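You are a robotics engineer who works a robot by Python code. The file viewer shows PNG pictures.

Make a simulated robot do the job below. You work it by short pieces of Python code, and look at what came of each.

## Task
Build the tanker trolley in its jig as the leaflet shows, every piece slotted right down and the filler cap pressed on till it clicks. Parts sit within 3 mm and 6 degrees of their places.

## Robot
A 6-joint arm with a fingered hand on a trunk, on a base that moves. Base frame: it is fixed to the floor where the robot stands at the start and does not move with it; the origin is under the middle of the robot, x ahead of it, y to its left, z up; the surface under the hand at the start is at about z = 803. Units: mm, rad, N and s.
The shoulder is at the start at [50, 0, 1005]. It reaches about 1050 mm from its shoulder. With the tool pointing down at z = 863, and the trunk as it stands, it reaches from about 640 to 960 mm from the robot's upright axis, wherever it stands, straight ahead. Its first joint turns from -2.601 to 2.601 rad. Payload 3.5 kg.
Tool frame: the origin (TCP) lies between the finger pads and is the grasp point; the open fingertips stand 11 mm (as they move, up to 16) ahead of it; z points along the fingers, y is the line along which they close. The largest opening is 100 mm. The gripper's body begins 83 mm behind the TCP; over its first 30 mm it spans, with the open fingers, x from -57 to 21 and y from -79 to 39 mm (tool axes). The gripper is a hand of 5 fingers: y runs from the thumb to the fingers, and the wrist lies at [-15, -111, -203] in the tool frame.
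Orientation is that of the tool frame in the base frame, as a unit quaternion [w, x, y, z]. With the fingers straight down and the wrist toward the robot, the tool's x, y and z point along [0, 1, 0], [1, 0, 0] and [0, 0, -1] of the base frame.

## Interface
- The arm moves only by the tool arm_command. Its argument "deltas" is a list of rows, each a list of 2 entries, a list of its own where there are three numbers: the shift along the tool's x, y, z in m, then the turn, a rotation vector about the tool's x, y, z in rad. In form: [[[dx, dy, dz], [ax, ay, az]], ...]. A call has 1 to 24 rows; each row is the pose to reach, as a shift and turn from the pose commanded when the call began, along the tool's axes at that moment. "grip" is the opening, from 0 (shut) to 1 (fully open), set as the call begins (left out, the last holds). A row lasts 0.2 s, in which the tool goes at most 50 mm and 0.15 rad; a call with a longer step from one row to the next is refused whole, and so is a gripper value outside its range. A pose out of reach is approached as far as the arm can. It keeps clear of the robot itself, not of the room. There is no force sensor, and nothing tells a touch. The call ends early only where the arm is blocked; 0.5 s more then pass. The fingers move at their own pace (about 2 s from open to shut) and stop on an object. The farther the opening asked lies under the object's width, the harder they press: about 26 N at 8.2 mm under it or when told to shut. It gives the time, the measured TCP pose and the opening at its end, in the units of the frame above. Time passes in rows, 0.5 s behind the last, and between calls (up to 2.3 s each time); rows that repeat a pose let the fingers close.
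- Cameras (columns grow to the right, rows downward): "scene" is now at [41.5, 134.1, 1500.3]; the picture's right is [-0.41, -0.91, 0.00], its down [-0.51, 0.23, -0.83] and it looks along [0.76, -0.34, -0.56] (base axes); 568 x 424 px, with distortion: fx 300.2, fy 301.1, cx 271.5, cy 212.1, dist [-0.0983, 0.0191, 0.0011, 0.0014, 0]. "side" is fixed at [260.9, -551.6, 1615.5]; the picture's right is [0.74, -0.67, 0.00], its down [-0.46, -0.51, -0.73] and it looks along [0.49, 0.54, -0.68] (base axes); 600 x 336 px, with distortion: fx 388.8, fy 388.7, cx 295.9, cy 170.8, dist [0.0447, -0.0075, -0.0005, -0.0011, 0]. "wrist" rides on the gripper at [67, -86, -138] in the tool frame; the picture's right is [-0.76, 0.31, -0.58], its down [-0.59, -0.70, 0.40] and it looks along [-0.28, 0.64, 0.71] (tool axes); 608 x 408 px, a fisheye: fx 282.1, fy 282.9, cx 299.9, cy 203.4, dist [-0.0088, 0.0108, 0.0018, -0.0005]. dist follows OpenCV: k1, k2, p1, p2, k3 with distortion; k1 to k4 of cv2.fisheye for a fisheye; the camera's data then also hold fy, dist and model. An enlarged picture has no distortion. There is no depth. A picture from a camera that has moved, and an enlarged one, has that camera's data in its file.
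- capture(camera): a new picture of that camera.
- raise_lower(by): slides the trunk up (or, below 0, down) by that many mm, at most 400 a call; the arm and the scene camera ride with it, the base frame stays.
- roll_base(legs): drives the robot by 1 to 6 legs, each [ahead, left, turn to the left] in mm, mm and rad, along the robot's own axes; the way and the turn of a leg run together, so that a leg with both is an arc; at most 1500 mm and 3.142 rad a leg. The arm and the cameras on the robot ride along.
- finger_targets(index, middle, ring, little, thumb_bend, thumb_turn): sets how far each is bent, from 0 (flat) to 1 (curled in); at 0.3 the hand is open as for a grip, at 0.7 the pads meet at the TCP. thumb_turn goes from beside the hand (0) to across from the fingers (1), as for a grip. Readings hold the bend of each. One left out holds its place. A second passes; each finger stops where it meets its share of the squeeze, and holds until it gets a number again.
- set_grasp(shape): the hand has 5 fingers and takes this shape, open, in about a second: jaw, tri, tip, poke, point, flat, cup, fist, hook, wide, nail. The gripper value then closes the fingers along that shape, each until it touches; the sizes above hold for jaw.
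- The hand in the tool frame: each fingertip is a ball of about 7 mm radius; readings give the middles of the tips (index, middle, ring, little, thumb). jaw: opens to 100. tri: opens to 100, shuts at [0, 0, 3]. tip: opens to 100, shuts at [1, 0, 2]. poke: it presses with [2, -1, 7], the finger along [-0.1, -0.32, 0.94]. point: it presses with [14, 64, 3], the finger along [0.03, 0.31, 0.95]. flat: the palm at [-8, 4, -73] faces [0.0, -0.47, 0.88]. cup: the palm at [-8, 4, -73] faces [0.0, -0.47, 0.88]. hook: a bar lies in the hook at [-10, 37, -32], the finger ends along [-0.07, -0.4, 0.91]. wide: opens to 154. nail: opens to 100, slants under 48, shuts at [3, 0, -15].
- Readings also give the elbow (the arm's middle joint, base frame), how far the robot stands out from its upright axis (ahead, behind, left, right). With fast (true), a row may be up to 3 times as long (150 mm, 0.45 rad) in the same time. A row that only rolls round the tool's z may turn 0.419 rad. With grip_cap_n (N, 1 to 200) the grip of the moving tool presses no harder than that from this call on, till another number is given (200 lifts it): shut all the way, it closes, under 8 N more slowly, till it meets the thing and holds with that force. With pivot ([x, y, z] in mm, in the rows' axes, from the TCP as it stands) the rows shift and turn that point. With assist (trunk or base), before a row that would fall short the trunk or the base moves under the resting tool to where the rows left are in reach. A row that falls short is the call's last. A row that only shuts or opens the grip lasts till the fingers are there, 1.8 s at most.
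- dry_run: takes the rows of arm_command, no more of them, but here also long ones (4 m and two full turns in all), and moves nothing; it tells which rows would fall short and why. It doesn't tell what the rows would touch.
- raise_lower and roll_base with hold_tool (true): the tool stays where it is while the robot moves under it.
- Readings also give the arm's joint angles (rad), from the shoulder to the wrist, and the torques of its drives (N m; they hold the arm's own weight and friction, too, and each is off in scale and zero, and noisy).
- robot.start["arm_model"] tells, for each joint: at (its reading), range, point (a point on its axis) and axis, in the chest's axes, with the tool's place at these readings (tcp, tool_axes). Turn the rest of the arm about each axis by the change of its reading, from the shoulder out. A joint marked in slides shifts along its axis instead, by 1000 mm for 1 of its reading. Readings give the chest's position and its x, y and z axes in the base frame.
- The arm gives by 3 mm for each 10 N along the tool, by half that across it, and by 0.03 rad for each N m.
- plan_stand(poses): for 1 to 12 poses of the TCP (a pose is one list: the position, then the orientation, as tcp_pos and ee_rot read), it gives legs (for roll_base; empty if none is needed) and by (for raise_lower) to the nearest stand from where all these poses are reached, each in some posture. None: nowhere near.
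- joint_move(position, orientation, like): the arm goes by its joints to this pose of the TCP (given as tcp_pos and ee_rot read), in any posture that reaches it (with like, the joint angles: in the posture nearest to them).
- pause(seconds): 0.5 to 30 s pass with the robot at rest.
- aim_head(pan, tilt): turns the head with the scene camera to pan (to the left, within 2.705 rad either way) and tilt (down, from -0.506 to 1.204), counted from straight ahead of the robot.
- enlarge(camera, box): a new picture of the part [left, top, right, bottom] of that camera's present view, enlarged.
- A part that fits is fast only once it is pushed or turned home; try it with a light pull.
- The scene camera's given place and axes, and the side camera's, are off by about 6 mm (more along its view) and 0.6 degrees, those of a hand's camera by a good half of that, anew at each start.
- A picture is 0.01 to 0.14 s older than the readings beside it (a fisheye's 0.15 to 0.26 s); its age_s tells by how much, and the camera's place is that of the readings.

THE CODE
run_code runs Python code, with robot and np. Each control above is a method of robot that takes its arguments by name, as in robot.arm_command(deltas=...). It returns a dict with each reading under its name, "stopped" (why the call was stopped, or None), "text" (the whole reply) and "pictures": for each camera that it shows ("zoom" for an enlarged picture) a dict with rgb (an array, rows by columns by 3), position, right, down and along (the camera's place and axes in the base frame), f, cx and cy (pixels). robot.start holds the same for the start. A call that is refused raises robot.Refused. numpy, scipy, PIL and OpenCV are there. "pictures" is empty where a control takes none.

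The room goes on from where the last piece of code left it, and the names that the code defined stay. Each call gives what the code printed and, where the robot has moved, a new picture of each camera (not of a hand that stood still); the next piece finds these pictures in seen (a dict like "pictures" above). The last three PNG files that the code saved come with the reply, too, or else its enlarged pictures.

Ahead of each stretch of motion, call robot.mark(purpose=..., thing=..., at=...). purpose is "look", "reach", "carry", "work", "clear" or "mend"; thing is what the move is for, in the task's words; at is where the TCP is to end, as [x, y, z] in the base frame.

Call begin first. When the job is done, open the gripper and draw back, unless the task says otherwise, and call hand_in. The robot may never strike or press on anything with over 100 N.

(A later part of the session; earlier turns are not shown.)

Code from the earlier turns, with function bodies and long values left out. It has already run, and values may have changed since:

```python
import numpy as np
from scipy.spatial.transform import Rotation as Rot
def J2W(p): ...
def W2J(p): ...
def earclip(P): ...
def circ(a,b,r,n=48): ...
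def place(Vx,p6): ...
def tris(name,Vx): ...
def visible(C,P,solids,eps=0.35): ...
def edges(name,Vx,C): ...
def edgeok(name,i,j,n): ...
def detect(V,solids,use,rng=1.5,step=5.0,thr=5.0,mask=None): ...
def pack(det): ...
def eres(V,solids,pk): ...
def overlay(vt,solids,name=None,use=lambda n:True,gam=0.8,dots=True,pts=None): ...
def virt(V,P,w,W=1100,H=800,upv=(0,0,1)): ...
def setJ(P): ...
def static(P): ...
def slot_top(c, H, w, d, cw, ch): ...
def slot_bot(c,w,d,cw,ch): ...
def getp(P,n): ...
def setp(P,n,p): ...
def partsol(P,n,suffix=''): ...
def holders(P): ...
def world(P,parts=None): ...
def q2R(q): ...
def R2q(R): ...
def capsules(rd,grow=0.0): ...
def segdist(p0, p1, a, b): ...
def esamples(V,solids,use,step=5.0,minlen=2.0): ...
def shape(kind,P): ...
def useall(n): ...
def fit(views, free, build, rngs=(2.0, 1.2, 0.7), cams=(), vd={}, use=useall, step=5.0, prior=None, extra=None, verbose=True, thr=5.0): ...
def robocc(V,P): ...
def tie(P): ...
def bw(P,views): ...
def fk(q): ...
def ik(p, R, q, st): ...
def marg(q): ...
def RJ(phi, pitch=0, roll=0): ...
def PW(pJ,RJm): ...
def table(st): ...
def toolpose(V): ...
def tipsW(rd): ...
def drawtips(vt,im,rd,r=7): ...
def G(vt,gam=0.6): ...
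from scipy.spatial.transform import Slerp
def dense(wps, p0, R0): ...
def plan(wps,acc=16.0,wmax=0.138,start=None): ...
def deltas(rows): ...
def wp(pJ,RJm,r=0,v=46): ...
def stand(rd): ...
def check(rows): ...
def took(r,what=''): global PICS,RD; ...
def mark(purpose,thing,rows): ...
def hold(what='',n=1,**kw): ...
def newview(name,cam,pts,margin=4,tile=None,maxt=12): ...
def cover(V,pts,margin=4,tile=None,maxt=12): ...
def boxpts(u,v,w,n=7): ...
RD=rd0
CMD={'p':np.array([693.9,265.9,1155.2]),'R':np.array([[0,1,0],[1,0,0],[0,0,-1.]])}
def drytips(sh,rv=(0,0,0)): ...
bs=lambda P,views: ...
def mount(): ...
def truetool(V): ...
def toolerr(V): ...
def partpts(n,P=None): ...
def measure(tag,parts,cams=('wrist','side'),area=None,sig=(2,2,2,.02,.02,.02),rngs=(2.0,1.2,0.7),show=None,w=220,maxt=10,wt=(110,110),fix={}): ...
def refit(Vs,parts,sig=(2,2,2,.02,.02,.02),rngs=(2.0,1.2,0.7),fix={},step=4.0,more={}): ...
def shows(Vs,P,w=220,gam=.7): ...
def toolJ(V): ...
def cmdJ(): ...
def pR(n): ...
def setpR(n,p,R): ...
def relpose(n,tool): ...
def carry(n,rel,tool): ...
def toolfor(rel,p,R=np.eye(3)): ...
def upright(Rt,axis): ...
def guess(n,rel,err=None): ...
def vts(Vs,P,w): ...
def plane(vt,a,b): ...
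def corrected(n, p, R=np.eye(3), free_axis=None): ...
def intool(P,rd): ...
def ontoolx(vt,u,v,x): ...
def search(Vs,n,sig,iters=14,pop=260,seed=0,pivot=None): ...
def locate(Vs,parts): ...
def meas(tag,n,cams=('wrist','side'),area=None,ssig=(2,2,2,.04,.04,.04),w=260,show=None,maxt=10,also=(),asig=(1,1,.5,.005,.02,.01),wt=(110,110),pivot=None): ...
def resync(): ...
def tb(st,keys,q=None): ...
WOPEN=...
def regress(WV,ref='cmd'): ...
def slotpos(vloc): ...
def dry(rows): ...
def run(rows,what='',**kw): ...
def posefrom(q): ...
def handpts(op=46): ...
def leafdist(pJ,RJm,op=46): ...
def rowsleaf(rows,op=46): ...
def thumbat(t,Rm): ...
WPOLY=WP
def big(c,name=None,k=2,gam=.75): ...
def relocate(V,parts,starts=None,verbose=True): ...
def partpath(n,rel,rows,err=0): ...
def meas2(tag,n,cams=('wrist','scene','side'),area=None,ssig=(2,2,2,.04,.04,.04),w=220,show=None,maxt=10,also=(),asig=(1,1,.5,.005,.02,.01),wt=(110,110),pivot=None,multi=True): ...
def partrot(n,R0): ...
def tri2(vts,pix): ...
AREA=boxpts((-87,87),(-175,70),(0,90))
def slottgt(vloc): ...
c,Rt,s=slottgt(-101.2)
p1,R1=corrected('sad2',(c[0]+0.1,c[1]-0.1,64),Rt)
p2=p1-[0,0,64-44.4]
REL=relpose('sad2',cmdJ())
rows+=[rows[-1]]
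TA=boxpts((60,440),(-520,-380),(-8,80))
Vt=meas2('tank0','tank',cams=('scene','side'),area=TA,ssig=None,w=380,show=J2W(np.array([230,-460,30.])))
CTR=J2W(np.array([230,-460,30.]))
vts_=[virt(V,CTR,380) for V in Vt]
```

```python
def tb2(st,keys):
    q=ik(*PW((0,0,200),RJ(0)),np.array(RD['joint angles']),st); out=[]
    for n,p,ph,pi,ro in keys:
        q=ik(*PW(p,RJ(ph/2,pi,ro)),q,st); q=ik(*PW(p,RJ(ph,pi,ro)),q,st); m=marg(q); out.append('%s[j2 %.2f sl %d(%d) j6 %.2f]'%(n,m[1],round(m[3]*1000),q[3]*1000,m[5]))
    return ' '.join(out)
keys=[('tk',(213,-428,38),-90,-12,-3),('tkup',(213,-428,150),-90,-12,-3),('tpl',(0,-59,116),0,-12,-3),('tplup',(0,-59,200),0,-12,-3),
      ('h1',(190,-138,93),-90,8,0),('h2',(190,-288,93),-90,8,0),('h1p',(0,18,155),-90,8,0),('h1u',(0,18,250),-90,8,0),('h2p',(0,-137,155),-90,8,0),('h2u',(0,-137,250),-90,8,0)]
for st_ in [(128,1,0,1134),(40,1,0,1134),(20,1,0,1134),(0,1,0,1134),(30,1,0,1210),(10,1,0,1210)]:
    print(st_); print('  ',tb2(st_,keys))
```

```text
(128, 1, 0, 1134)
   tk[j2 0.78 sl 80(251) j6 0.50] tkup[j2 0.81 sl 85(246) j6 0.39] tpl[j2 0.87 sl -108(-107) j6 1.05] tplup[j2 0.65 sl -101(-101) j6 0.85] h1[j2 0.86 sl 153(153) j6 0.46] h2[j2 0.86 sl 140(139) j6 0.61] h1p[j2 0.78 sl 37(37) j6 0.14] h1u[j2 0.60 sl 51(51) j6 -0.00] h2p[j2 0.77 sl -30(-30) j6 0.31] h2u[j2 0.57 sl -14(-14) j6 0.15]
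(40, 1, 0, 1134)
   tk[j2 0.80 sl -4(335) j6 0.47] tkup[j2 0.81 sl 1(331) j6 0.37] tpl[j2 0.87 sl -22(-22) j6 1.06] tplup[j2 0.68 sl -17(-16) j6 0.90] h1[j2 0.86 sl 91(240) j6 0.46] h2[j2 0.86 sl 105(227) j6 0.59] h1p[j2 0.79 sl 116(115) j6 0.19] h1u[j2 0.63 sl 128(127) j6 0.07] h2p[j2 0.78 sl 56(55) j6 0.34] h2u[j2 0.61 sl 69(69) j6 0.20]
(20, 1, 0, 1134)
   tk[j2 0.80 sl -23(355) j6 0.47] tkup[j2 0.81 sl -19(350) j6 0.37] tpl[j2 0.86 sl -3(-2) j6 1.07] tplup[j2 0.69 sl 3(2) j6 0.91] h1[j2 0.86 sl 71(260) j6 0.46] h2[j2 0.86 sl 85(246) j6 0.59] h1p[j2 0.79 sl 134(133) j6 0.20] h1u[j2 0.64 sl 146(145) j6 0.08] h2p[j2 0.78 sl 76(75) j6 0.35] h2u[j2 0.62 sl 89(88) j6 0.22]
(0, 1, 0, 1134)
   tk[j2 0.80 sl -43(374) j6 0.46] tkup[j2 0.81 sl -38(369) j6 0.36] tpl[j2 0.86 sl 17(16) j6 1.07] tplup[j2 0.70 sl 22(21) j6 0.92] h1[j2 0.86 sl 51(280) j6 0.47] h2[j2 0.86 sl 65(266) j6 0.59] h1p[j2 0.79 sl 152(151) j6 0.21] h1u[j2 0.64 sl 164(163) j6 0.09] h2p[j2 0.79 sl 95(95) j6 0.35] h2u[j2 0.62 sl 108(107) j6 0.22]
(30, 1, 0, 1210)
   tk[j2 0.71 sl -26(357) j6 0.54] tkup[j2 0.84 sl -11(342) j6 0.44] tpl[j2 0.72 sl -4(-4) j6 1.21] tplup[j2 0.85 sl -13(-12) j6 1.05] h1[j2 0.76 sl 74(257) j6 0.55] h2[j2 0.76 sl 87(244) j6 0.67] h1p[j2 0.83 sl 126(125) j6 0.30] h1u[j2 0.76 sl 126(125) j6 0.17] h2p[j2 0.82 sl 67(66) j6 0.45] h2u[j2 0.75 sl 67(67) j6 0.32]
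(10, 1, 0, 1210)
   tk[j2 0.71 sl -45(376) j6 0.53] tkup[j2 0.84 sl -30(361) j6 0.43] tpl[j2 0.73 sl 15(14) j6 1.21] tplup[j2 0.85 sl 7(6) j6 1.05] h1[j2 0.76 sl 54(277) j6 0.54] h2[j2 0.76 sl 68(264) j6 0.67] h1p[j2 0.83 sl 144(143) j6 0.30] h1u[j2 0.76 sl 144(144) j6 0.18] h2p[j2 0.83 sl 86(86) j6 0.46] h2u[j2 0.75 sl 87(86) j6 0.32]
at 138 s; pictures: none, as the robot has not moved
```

```python
pc,Rc=cmdJ(); Rk=RJ(-90,-15,0); Rm=Slerp([0,1],Rot.from_matrix([Rc,Rk]))
gk=np.array([209.5,-426.3,38.0]); hov=gk+[1,0,50]
wps=[wp(pc+[0,0,58],Rc,14,24),wp((120,-290,150),Rm(0.55).as_matrix(),50,46),wp(hov+[-5,8,40],Rk,25,38),wp(hov,Rk,0,20)]
rows=plan(wps,acc=12); rows+=[rows[-1]]*2
print(len(rows),check(rows),rowsleaf(rows,72),leafdist(gk,Rk,72),[W2J(p).round(0).tolist() for p,R in rows])
mark('clear','green saddle',J2W(pc+[0,0,55]))
r=hold('release',1,grip=0.72)
big('wrist')
```

```text
rows 17 joint margins [2.262 0.798 0.017 2.176 0.237 1.128]
17 0.01738614397534027 (np.float64(54.9), [70.0, -93.0, -146.0]) (np.float64(30.8), [70.0, -93.0, -146.0]) [[13.0, -102.0, 81.0], [13.0, -102.0, 99.0], [13.0, -102.0, 123.0], [26.0, -124.0, 135.0], [47.0, -161.0, 139.0], [69.0, -201.0, 142.0], [92.0, -240.0, 146.0], [114.0, -278.0, 148.0], [135.0, -313.0, 146.0], [156.0, -344.0, 141.0], [177.0, -375.0, 135.0], [197.0, -406.0, 129.0], [207.0, -421.0, 111.0], [210.0, -425.0, 94.0], [211.0, -426.0, 88.0], [211.0, -426.0, 88.0], [211.0, -426.0, 88.0]]
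release t 140.5 stopped None | J [  12.8 -103.    76.5] err [-0.  -1.3  1. ] [ 0.0029  0.001  -0.0009] grip 72.3 chest z 1134.4
   tips [[9.1, 41.8, 3.7], [-8.1, 42.8, 5.0], [-24.2, -16.9, -41.2], [-32.4, -16.8, -49.9], [0.2, -44.8, 2.8]] 
   torq [0.3, 14.09, -0.48, -2.23, -0.75, -0.26, 0.06] q [-0.278, 1.473, 0.0, 0.019, -0.644, -1.7, 1.885]
at 141 s; pictures: scene, wrist, side, wrist.png
```

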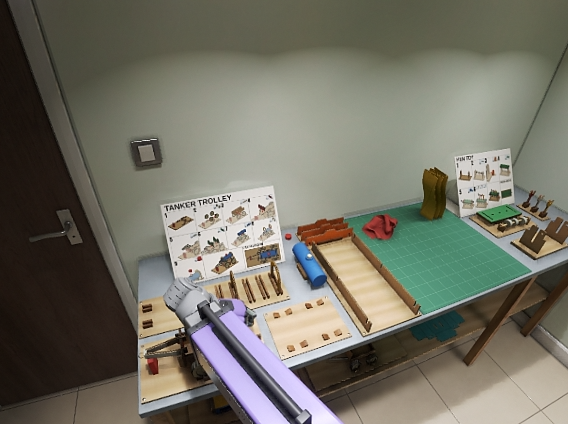

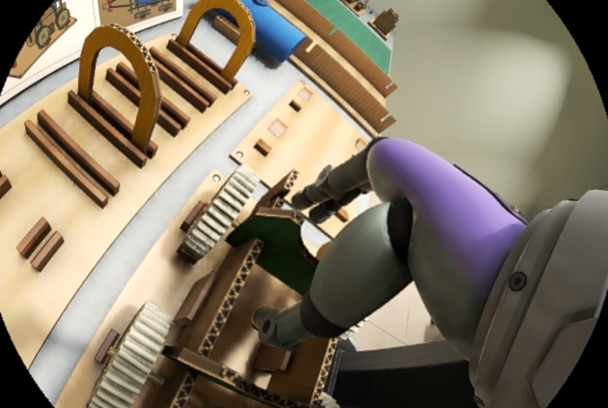

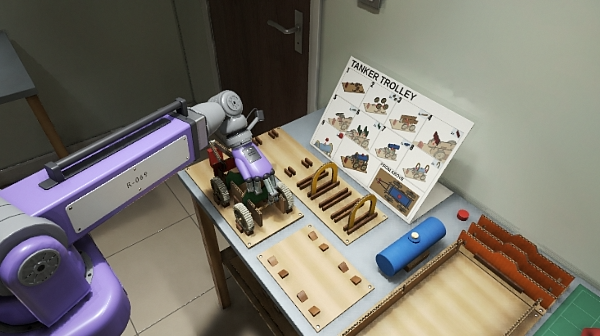

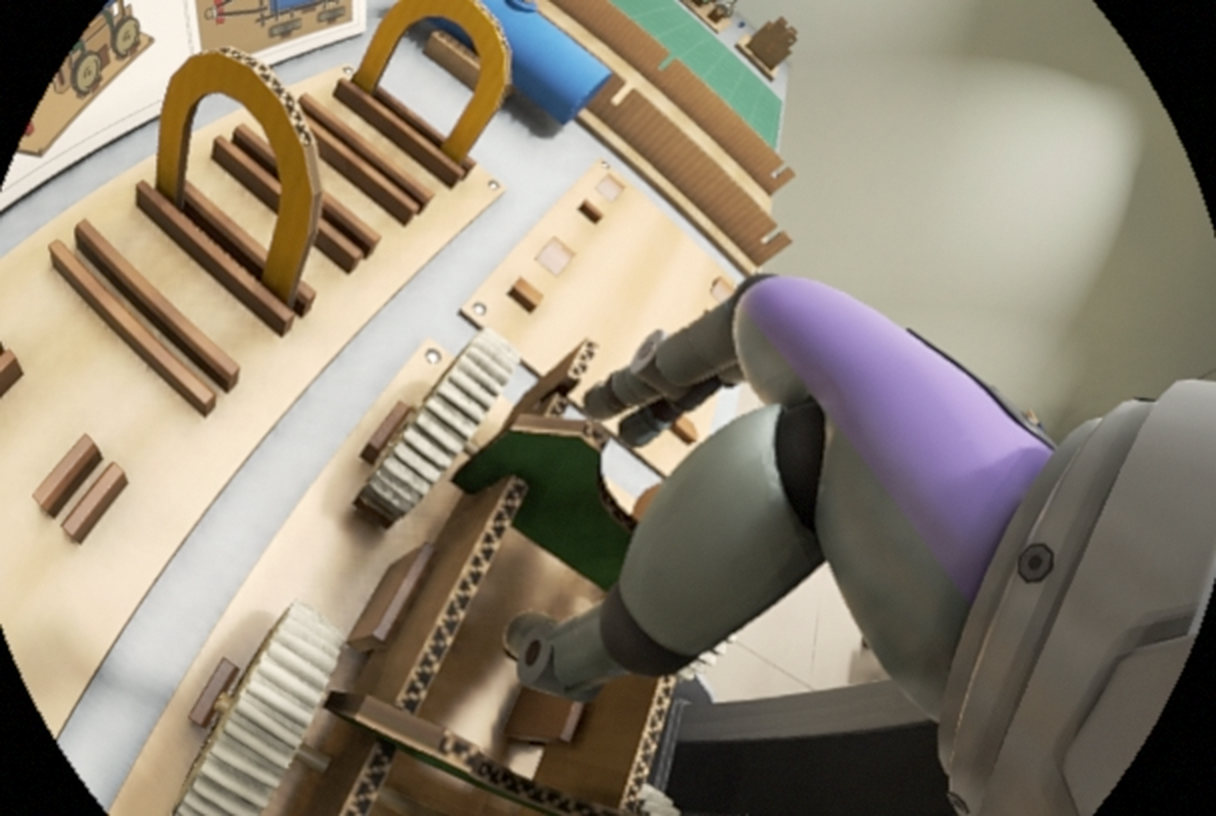

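```python
mark('reach','blue tank',J2W(gk)); r=run(rows,'to tank')
V2=meas2('sad2check','sad2',cams=('scene','side'),area=AREA,ssig=None,also=('rail1','rail2','sad1','cross','draw'),w=160)
WPOLY_closed=WPOLY; WPOLY=WOPEN
Vs=meas2('tankhover','tank',area=boxpts((110,330),(-480,-280),(-8,80)),ssig=None,w=260,show=J2W(np.array([209,-428,75.])))
```

```text
to tank t 144.6 stopped None | J [ 210.2 -427.6   86.8] err [-0.3 -1.3 -1.2] [-0.0004  0.003   0.002 ] grip 72.7 chest z 1135.3
   tips [[9.0, 43.0, 3.6], [-8.1, 42.8, 5.0], [-24.2, -16.9, -41.2], [-32.4, -16.8, -49.9], [0.2, -44.8, 2.8]] 
   torq [-0.4, 20.56, -0.67, -1.11, -0.7, -0.15, 0.1] q [0.297, 1.522, 0.0, 0.255, -0.684, -1.606, 1.272]
sad2check_scene n 3798 med|r| 0.4 in 0.89 d [ 0.0578  0.5114 -0.3913  0.001   0.     -0.0001]
sad2check_side n 862 med|r| 0.35 in 0.87 d [ 0.0215 -0.0082 -0.0052 -0.     -0.0001  0.    ]
sad2 [   0.49 -100.51   46.14] [-0.0001  0.0026 -0.0103] sd [1.24, 0.19, 1.56, 0.0031, 0.0079, 0.002] [116, 0]
rail1 [35.62  0.13 23.93] [ 0.0005 -0.0011  0.0017] sd [0.21, 0.1, 0.3, 0.0022, 0.0021, 0.0015] [305, 64]
rail2 [-35.88   0.51  23.89] [0.0019 0.0007 0.0028] sd [0.2, 0.1, 0.32, 0.0021, 0.0024, 0.0013] [267, 88]
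sad1 [  0.38 -17.42  45.69] [-0.0026 -0.0004  0.0004] sd [0.55, 0.11, 0.47, 0.0027, 0.0069, 0.0018] [129, 0]
cross [ 0.58 49.38 45.4 ] [ 0.0028 -0.003  -0.0047] sd [0.52, 0.13, 0.47, 0.0032, 0.0094, 0.0019] [116, 0]
draw [ 0.51 49.49 64.15] [ 0.0087 -0.0142 -1.5856] sd [0.22, 0.11, 0.32, 0.0034, 0.0042, 0.0023] [300, 69]
tankhover_wrist n 699 med|r| 0.45 in 0.83 d [-0.51    1.0453 -1.5714  0.0004  0.0008 -0.0003]
tankhover_scene n 423 med|r| 0.26 in 0.94 d [-0.0463  0.6885 -0.7569  0.0008  0.     -0.0002]
tankhover_side n 1484 med|r| 0.34 in 0.9 d [-0.008  -0.0061  0.0047 -0.     -0.     -0.    ]
tank [ 213.63 -427.65   -8.51] [ 0.005  -0.0003  0.0004] sd [0.09, 0.06, 0.1, 0.0012, 0.0013, 0.0007] [243, 10, 257]
true tool [ 210.15 -424.84   87.35] minus cmd [-0.35  1.46 -0.65] [ 0.0003  0.0005 -0.    ]
at 145 s; pictures: scene, wrist, side, a.png, b.png, c.png
```

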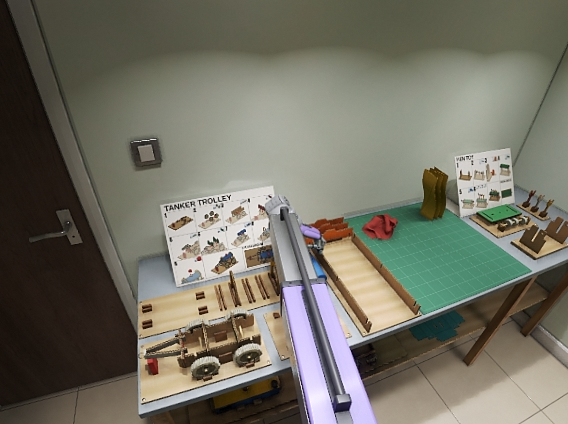

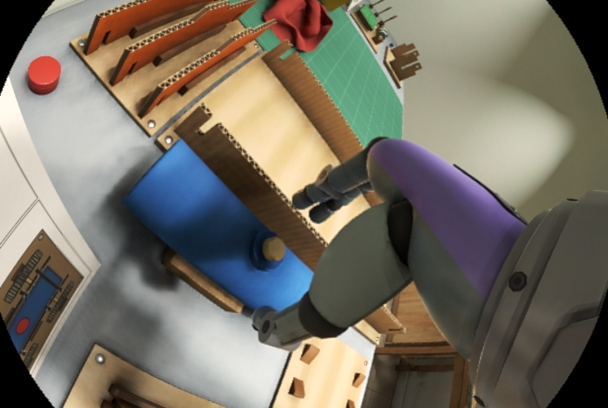

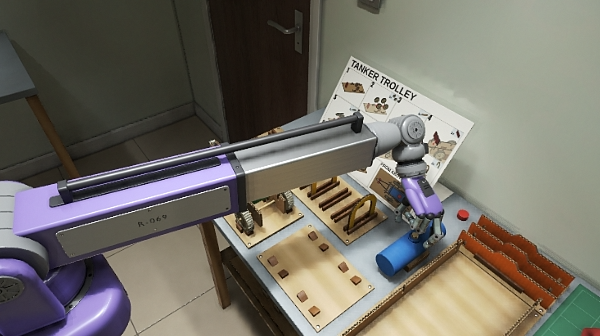

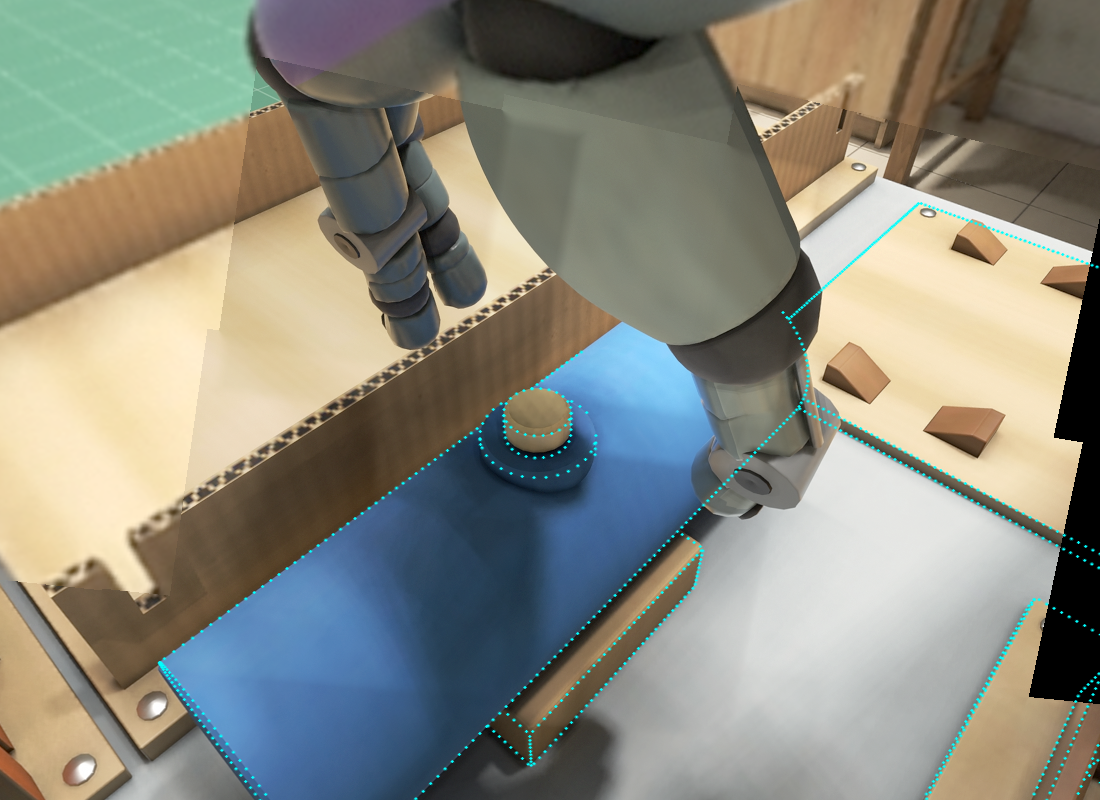

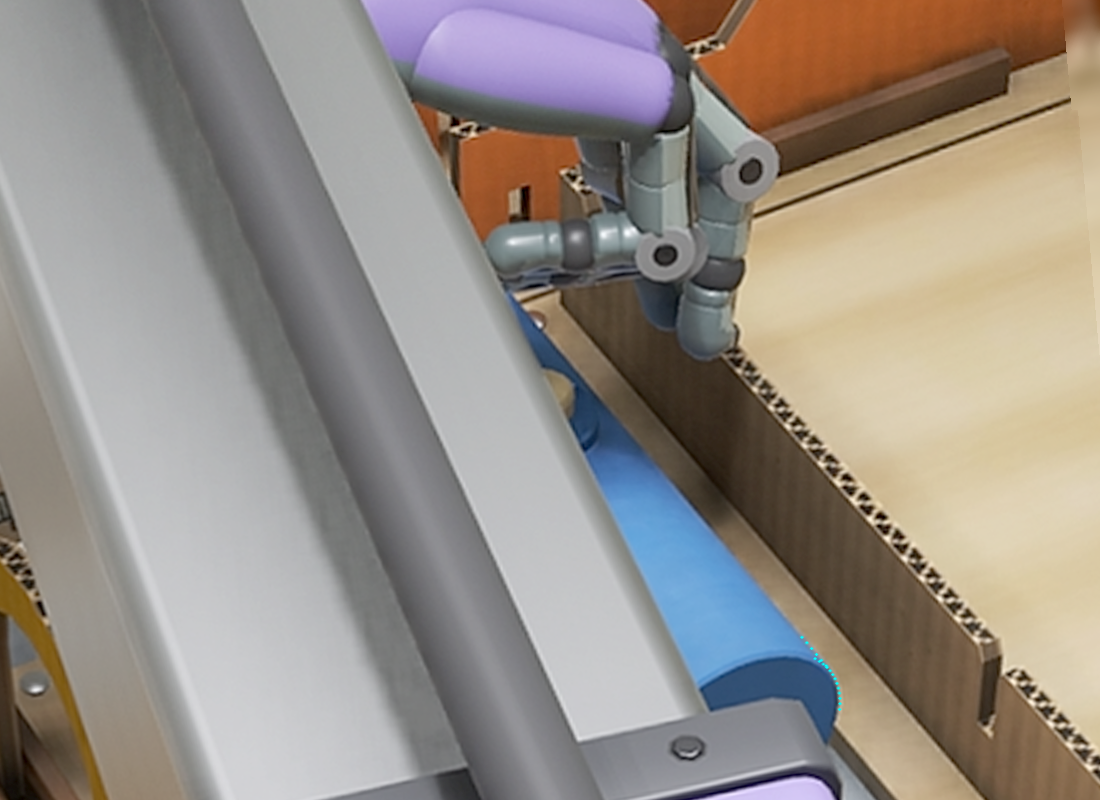

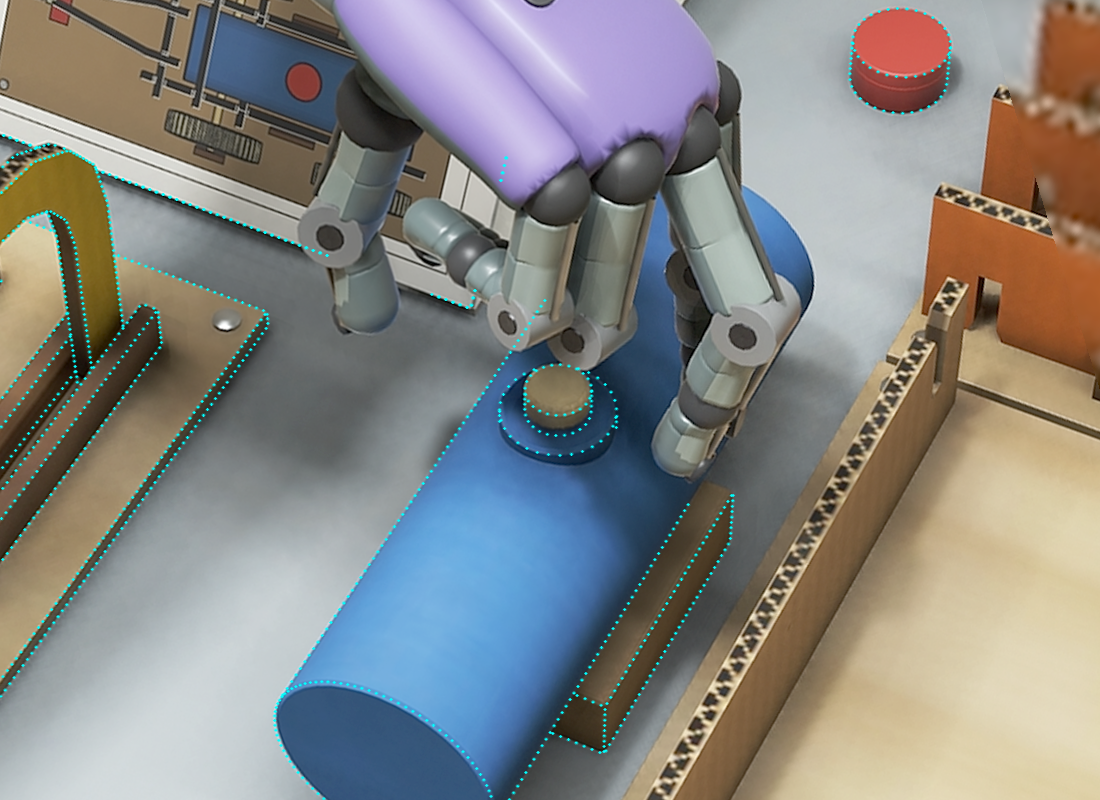

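```python
CTR=J2W(np.array([209,-428,75.])); vts_=[virt(V,CTR,260) for V in Vs]
pt_,Rt_=toolJ(Vs[0])
for nm,px in [('midPIP',[(751,171),(741,337)]),('midDIP',[(718,272),(708,402)]),('midtip',[(703,333),(680,450)]),('litPIP',[(666,254),(506,322)]),('litDIP',[(577,245),(470,260)]),('littip',[(510,252),(428,224)])]:
    X,e=tri2(vts_[1:],px); print(nm,X.round(1),e,'true tool',((X-pt_)@Rt_).round(1))
```

```text
midPIP [ 203.1 -478.3  128.8] [0.08, 0.08] true tool [-17.5  53.4 -38.2]
midDIP [ 204.2 -470.6  100.8] [0.33, 0.33] true tool [ -9.2  45.7 -11.5]
midtip [ 201.2 -465.5   85.3] [0.38, 0.38] true tool [-8.1 40.7  4.3]
litPIP [ 171.  -436.3  145.2] [0.01, 0.01] true tool [-52.8  11.4 -45.7]
litDIP [ 183.9 -420.9  144.8] [0.12, 0.12] true tool [-40.2  -4.  -48.7]
littip [ 190.1 -407.2  143.9] [0.16, 0.16] true tool [-34.1 -17.6 -49.4]
at 145 s; pictures: none, as the robot has not moved
```

```python
gk=np.array([210.0,-428.9,38.3])
rows=plan([wp(gk+[0,0,30],Rk,8,14),wp(gk,Rk,0,14)],acc=7)
mark('reach','blue tank',rows); r=run(rows,'down to tank')
r=hold('close',1,grip=0.46,grip_cap_n=12)
print(RD['grip_width'],RD['bend'])
Vs=meas2('tankgrip','tank',cams=('wrist','side'),area=boxpts((110,330),(-480,-280),(-8,80)),ssig=(1,1.5,1,.04,.01,.02),w=260,show=J2W(np.array([209,-428,45.])))
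```

```text
down to tank t 146.3 stopped None | J [ 210.1 -429.2   37.4] err [ 0.1 -0.3 -0.9] [-0.0004  0.003   0.002 ] grip 72.7 chest z 1135.4
   tips [[9.0, 43.0, 3.6], [-8.1, 42.8, 5.0], [-24.2, -16.9, -41.2], [-32.4, -16.8, -49.9], [0.2, -44.8, 2.8]] 
   torq [0.13, 20.74, -0.66, -2.73, -0.73, -0.1, 0.12] q [0.3, 1.456, 0.0, 0.26, -0.684, -1.552, 1.311]
close t 147.7 stopped None | J [ 210.1 -429.2   37.8] err [ 0.1 -0.3 -0.5] [-0.0004  0.003   0.002 ] grip 51.3 chest z 1135.4
   tips [[7.7, 31.4, 4.1], [-8.8, 31.4, 3.8], [-23.0, -18.4, -46.2], [-31.0, -18.0, -55.8], [0.2, -34.9, 2.7]] 
   torq [0.3, 20.74, -0.52, -2.18, -0.6, -0.16, 0.08] q [0.3, 1.456, 0.0, 0.26, -0.684, -1.552, 1.311]
51.3 [0.5, 0.5, 0.97, 1.0, 0.49, 1.0]
search [np.float64(0.478), np.float64(0.478), np.float64(0.478), np.float64(0.478)] [-0.078  3.354 -0.073 -0.001 -0.    -0.002]
tankgrip_wrist n 169 med|r| 0.32 in 0.88 d [-6.2458 -2.1481 -3.8154 -0.0047 -0.0023 -0.0004]
tankgrip_side n 1242 med|r| 0.31 in 0.93 d [-0.0121 -0.0019 -0.0096 -0.     -0.     -0.0001]
tank [ 214.03 -424.56   -8.87] [-0.01    0.0049  0.0025] sd [0.15, 0.13, 0.23, 0.0025, 0.0016, 0.001] [88, 143]
true tool [ 215.53 -426.43   37.16] minus cmd [ 5.53  2.47 -1.14] [-0.002   0.0007  0.0035]
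at 148 s; pictures: scene, wrist, side, a.png, b.png
```

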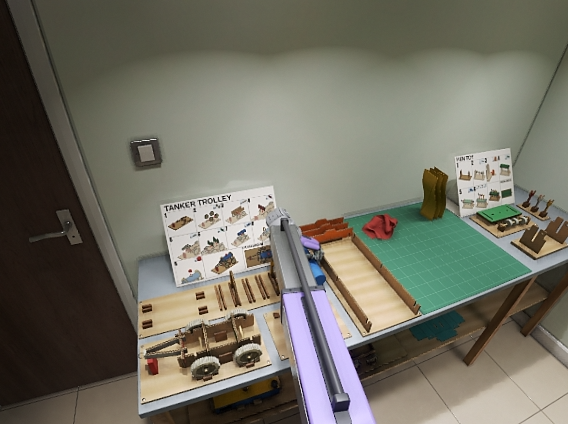

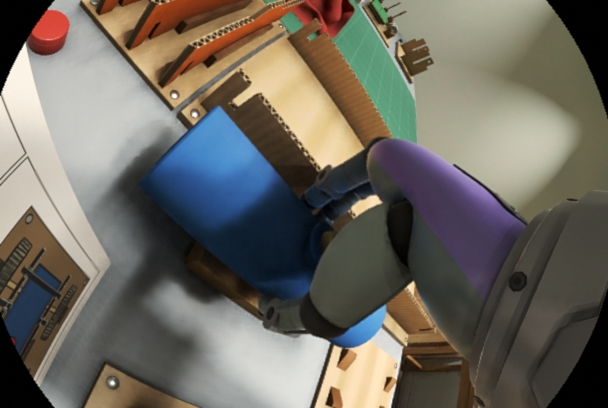

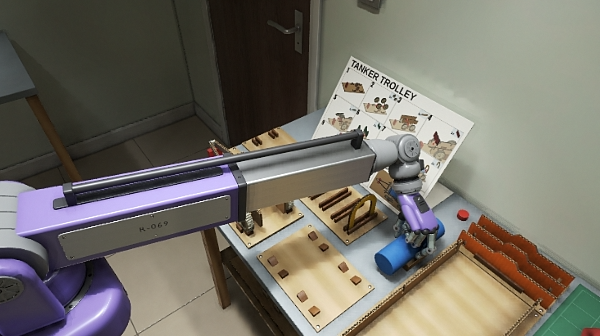

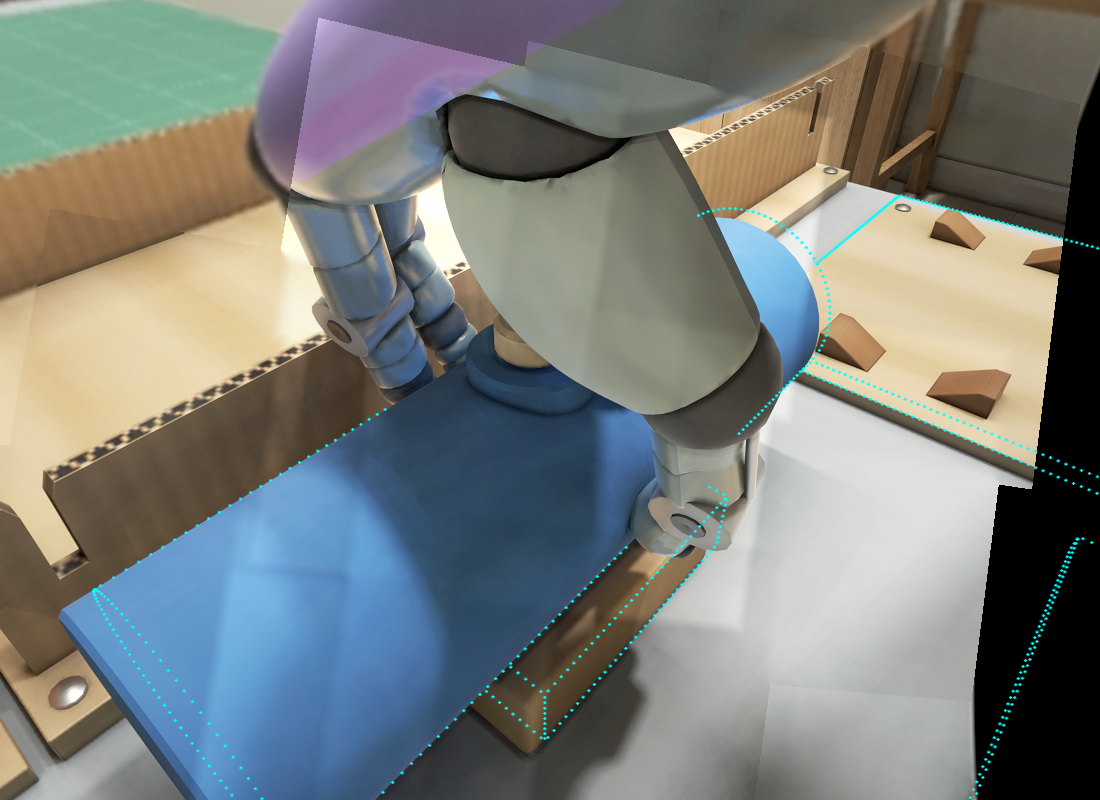

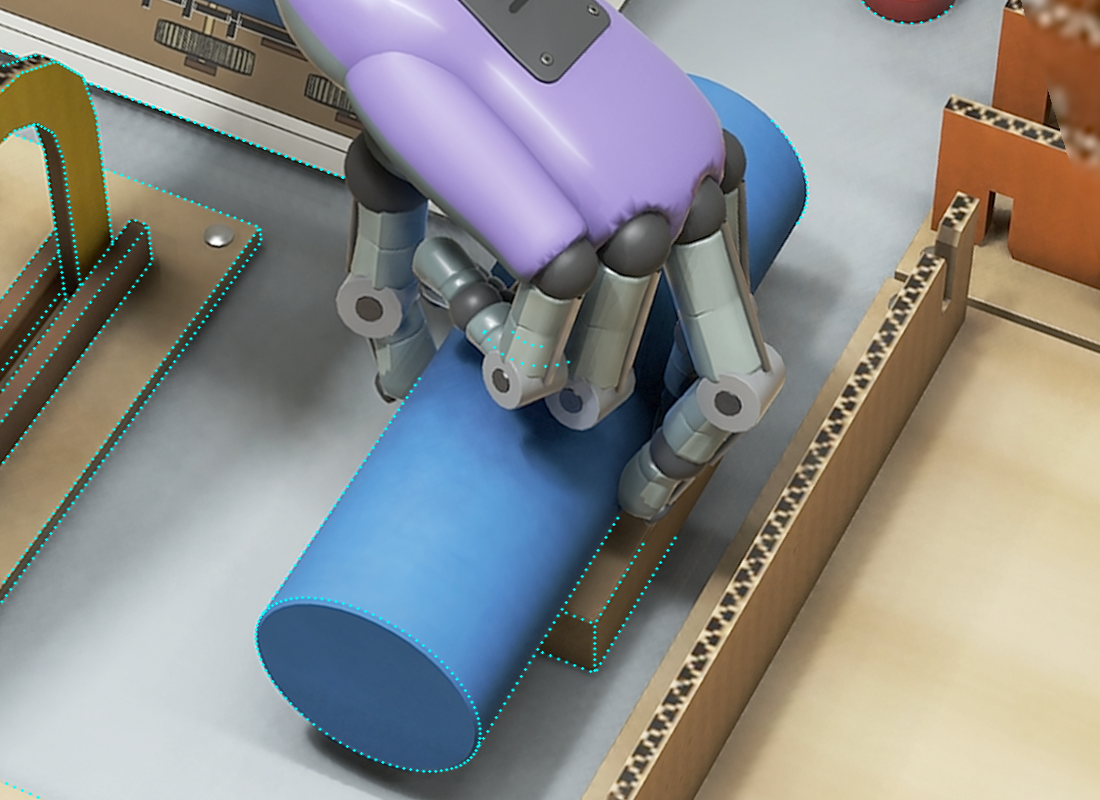

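```python
pc,Rc=cmdJ(); setpR('tank',np.array([213.8,-424.7,-8.48]),np.eye(3))
REL=relpose('tank',(pc+[-0.3,1.6,-0.5],Rc)); print(REL[0])
rows=plan([wp(pc+[-2,0,45],Rc,20,24),wp(pc+[-22,12,128],Rc,0,32)],acc=9)
print(len(rows),check(rows),rowsleaf(rows,58))
mark('carry','blue tank',J2W(np.array([0,-55,116.]))); r=run(rows,'lift tank')
carry('tank',REL,cmdJ())
Vs=meas2('tanklift','tank',cams=('side','scene'),area=boxpts((110,330),(-480,-280),(-8,80)),ssig=(3,3,3,.06,.04,.06),w=260)
```

```text
[15.9384413  -2.6        43.64188916]
rows 8 joint margins [2.258 0.781 0.069 2.171 0.317 1.695]
8 0.0688952523026537 (np.float64(32.7), [70.0, -93.0, -146.0])
lift tank t 149.7 stopped None | J [ 187.1 -417.9  166.5] err [-0.9 -1.   0.2] [-0.0004  0.003   0.002 ] grip 51.1 chest z 1135.3
   tips [[9.5, 31.4, 4.0], [-8.8, 31.4, 3.8], [-23.7, -19.1, -54.7], [-31.5, -16.7, -63.0], [0.2, -34.9, 2.7]] 
   torq [-0.16, 19.92, -0.58, 2.23, -0.76, -0.1, 0.11] q [0.29, 1.632, 0.0, 0.232, -0.689, -1.693, 1.208]
search [np.float64(0.749), np.float64(0.749), np.float64(0.749), np.float64(0.749)] [-0.576  2.039 -2.413 -0.024 -0.033  0.013]
tanklift_side n 1441 med|r| 0.31 in 0.89 d [-0.0102  0.0028 -0.007  -0.     -0.     -0.    ]
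tanklift_scene n 484 med|r| 0.27 in 0.92 d [-0.0659  0.7731 -0.5188  0.0009 -0.0001 -0.0004]
tank [ 192.75 -413.14  118.6 ] [-0.0202 -0.0328  0.0109] sd [0.21, 0.13, 0.23, 0.0025, 0.0019, 0.0012] [176, 44]
at 150 s; pictures: scene, wrist, side, a.png, b.png
```

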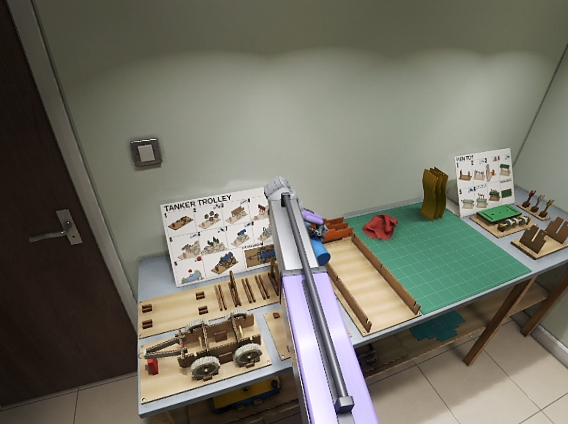

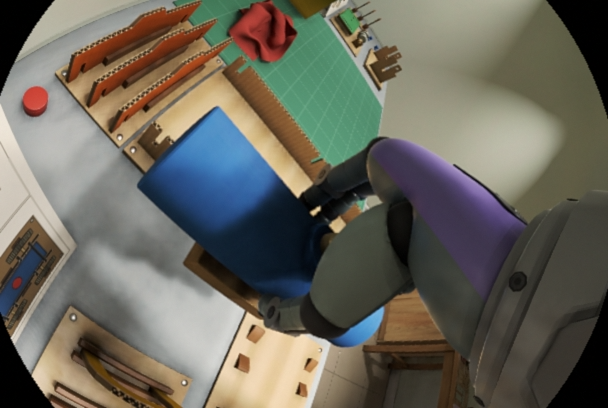

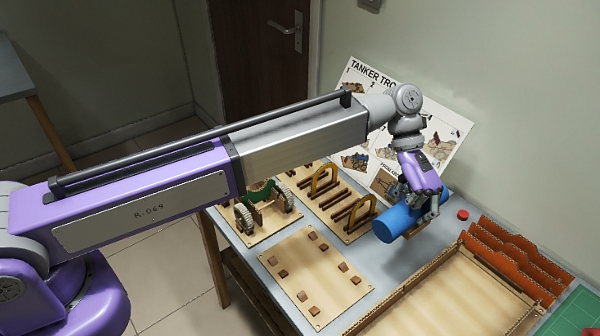

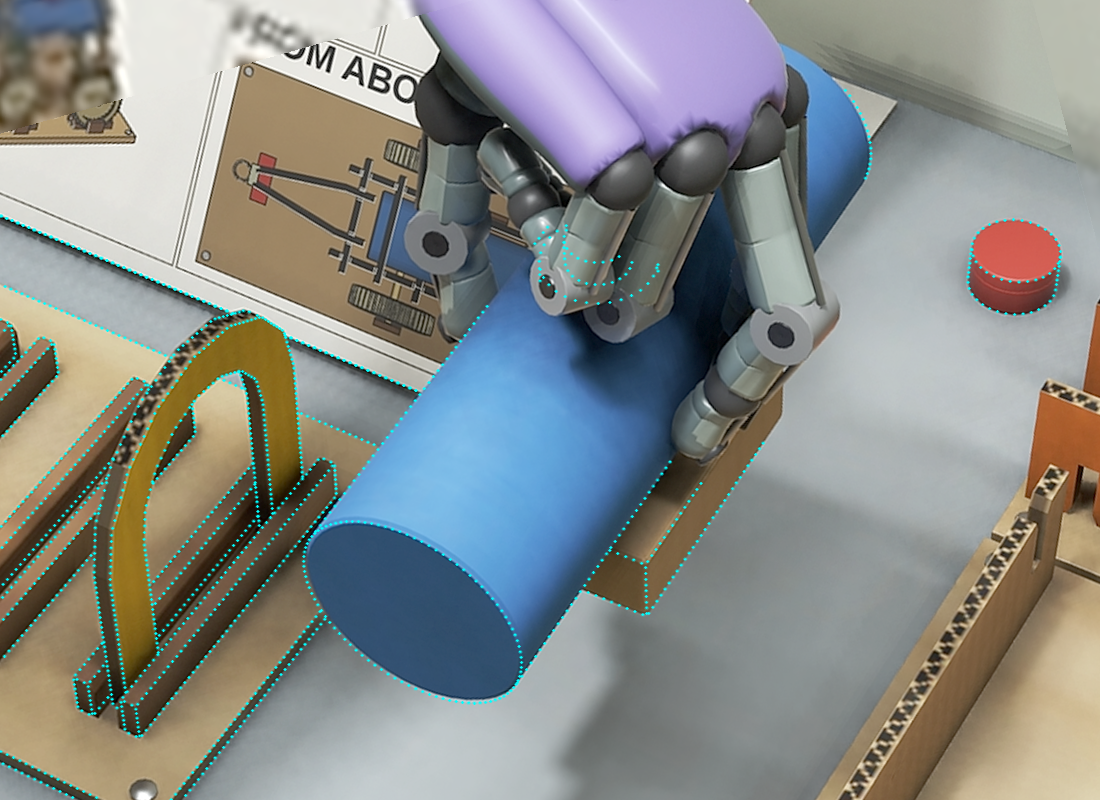

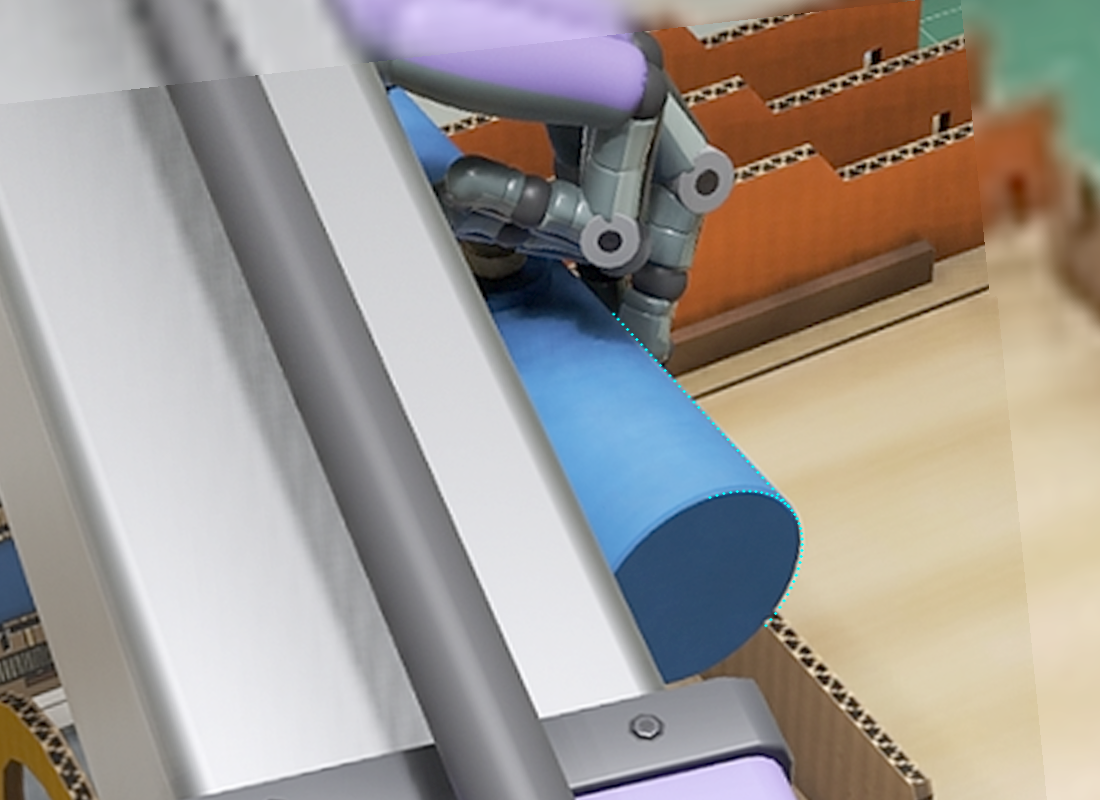

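```python
pc,Rc=cmdJ(); REL=relpose('tank',(pc+[-0.3,0.8,0],Rc))
x0=np.array(RD['robot x, y, heading']); c0=np.array(RD['chest position'])
r=robot.roll_base(legs=[[-135,0,0]]); print(r['text'][:400])
CMD['p']=CMD['p']+np.r_[np.array(r['chest position'])[:2]-c0[:2],0]
took(r,'roll back'); ps,Rs=resync(); CMD['R']=Rs; ps,Rs=resync(); CMD['p'],CMD['R']=ps,Rs
print(cmdJ(),RD['robot x, y, heading'],RD['chest position'])
carry('tank',REL,cmdJ())
Vs=meas2('tankrolled','tank',cams=('side','scene'),area=boxpts((-90,330),(-480,-200),(-8,80)),ssig=(5,5,3,.06,.06,.06),w=260)
```

```text
clock: 151.1
tcp_pos: [680.3, -310.1, 976.4]
ee_rot: [-0.005, 0.991, -0.039, -0.132]
grip_width: 51.1
shape: tri
bend: [0.5, 0.5, 1.0, 1.0, 0.49, 1.0]
fingertips: [[9.5, 31.4, 4.0], [-8.8, 31.4, 3.8], [-23.7, -19.1, -54.7], [-31.5, -16.7, -63.0], [0.2, -34.9, 2.7]]
joint angles: [0.29, 1.63, 0.0, 0.232, -0.689, -1.693, 1.208]
joint torques: [0.2, 20.15, -0.59, 2.06, -0.83, -0.11, 0.04]
elbow: [629
roll back t 151.1 stopped None | J [  54.8 -427.5  166. ] err [-1.   0.2 -0.3] [-0.0004  0.003   0.002 ] grip 51.1 chest z 1134.3
   tips [[9.5, 31.4, 4.0], [-8.8, 31.4, 3.8], [-23.7, -19.1, -54.7], [-31.5, -16.7, -63.0], [0.2, -34.9, 2.7]] 
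   torq [0.2, 20.15, -0.59, 2.06, -0.83, -0.11, 0.04] q [0.29, 1.63, 0.0, 0.232, -0.689, -1.693, 1.208]
resync shift [-2.56  0.03 -0.93] [ 0.0001 -0.0009  0.0007]
resync shift [-2.54  0.03 -0.92] [0. 0. 0.]
(array([  53.30921551, -427.85512386,  165.37744692]), array([[ 0.96615545,  0.00074298, -0.2579595 ],
       [ 0.00075378, -0.99999971, -0.00005702],
       [-0.25795947, -0.00013936, -0.96615573]])) [-6.9, -2.6, -0.0] [-3.2, -0.0, 1134.3]
search [np.float64(0.78), np.float64(0.78), np.float64(0.78), np.float64(0.78)] [ 2.108  0.754  0.207 -0.004  0.003  0.003]
tankrolled_side n 1202 med|r| 0.3 in 0.87 d [ 0.0172  0.0025  0.0122 -0.     -0.      0.0001]
tankrolled_scene n 2224 med|r| 0.34 in 0.9 d [ 0.7816 -0.3159  0.4972  0.0011  0.0006 -0.0002]
tank [  59.75 -424.16  117.78] [-0.0174 -0.0281  0.0122] sd [0.15, 0.12, 0.17, 0.0027, 0.0015, 0.0009] [167, 49]
at 151 s; pictures: scene, wrist, side, a.png, b.png
```

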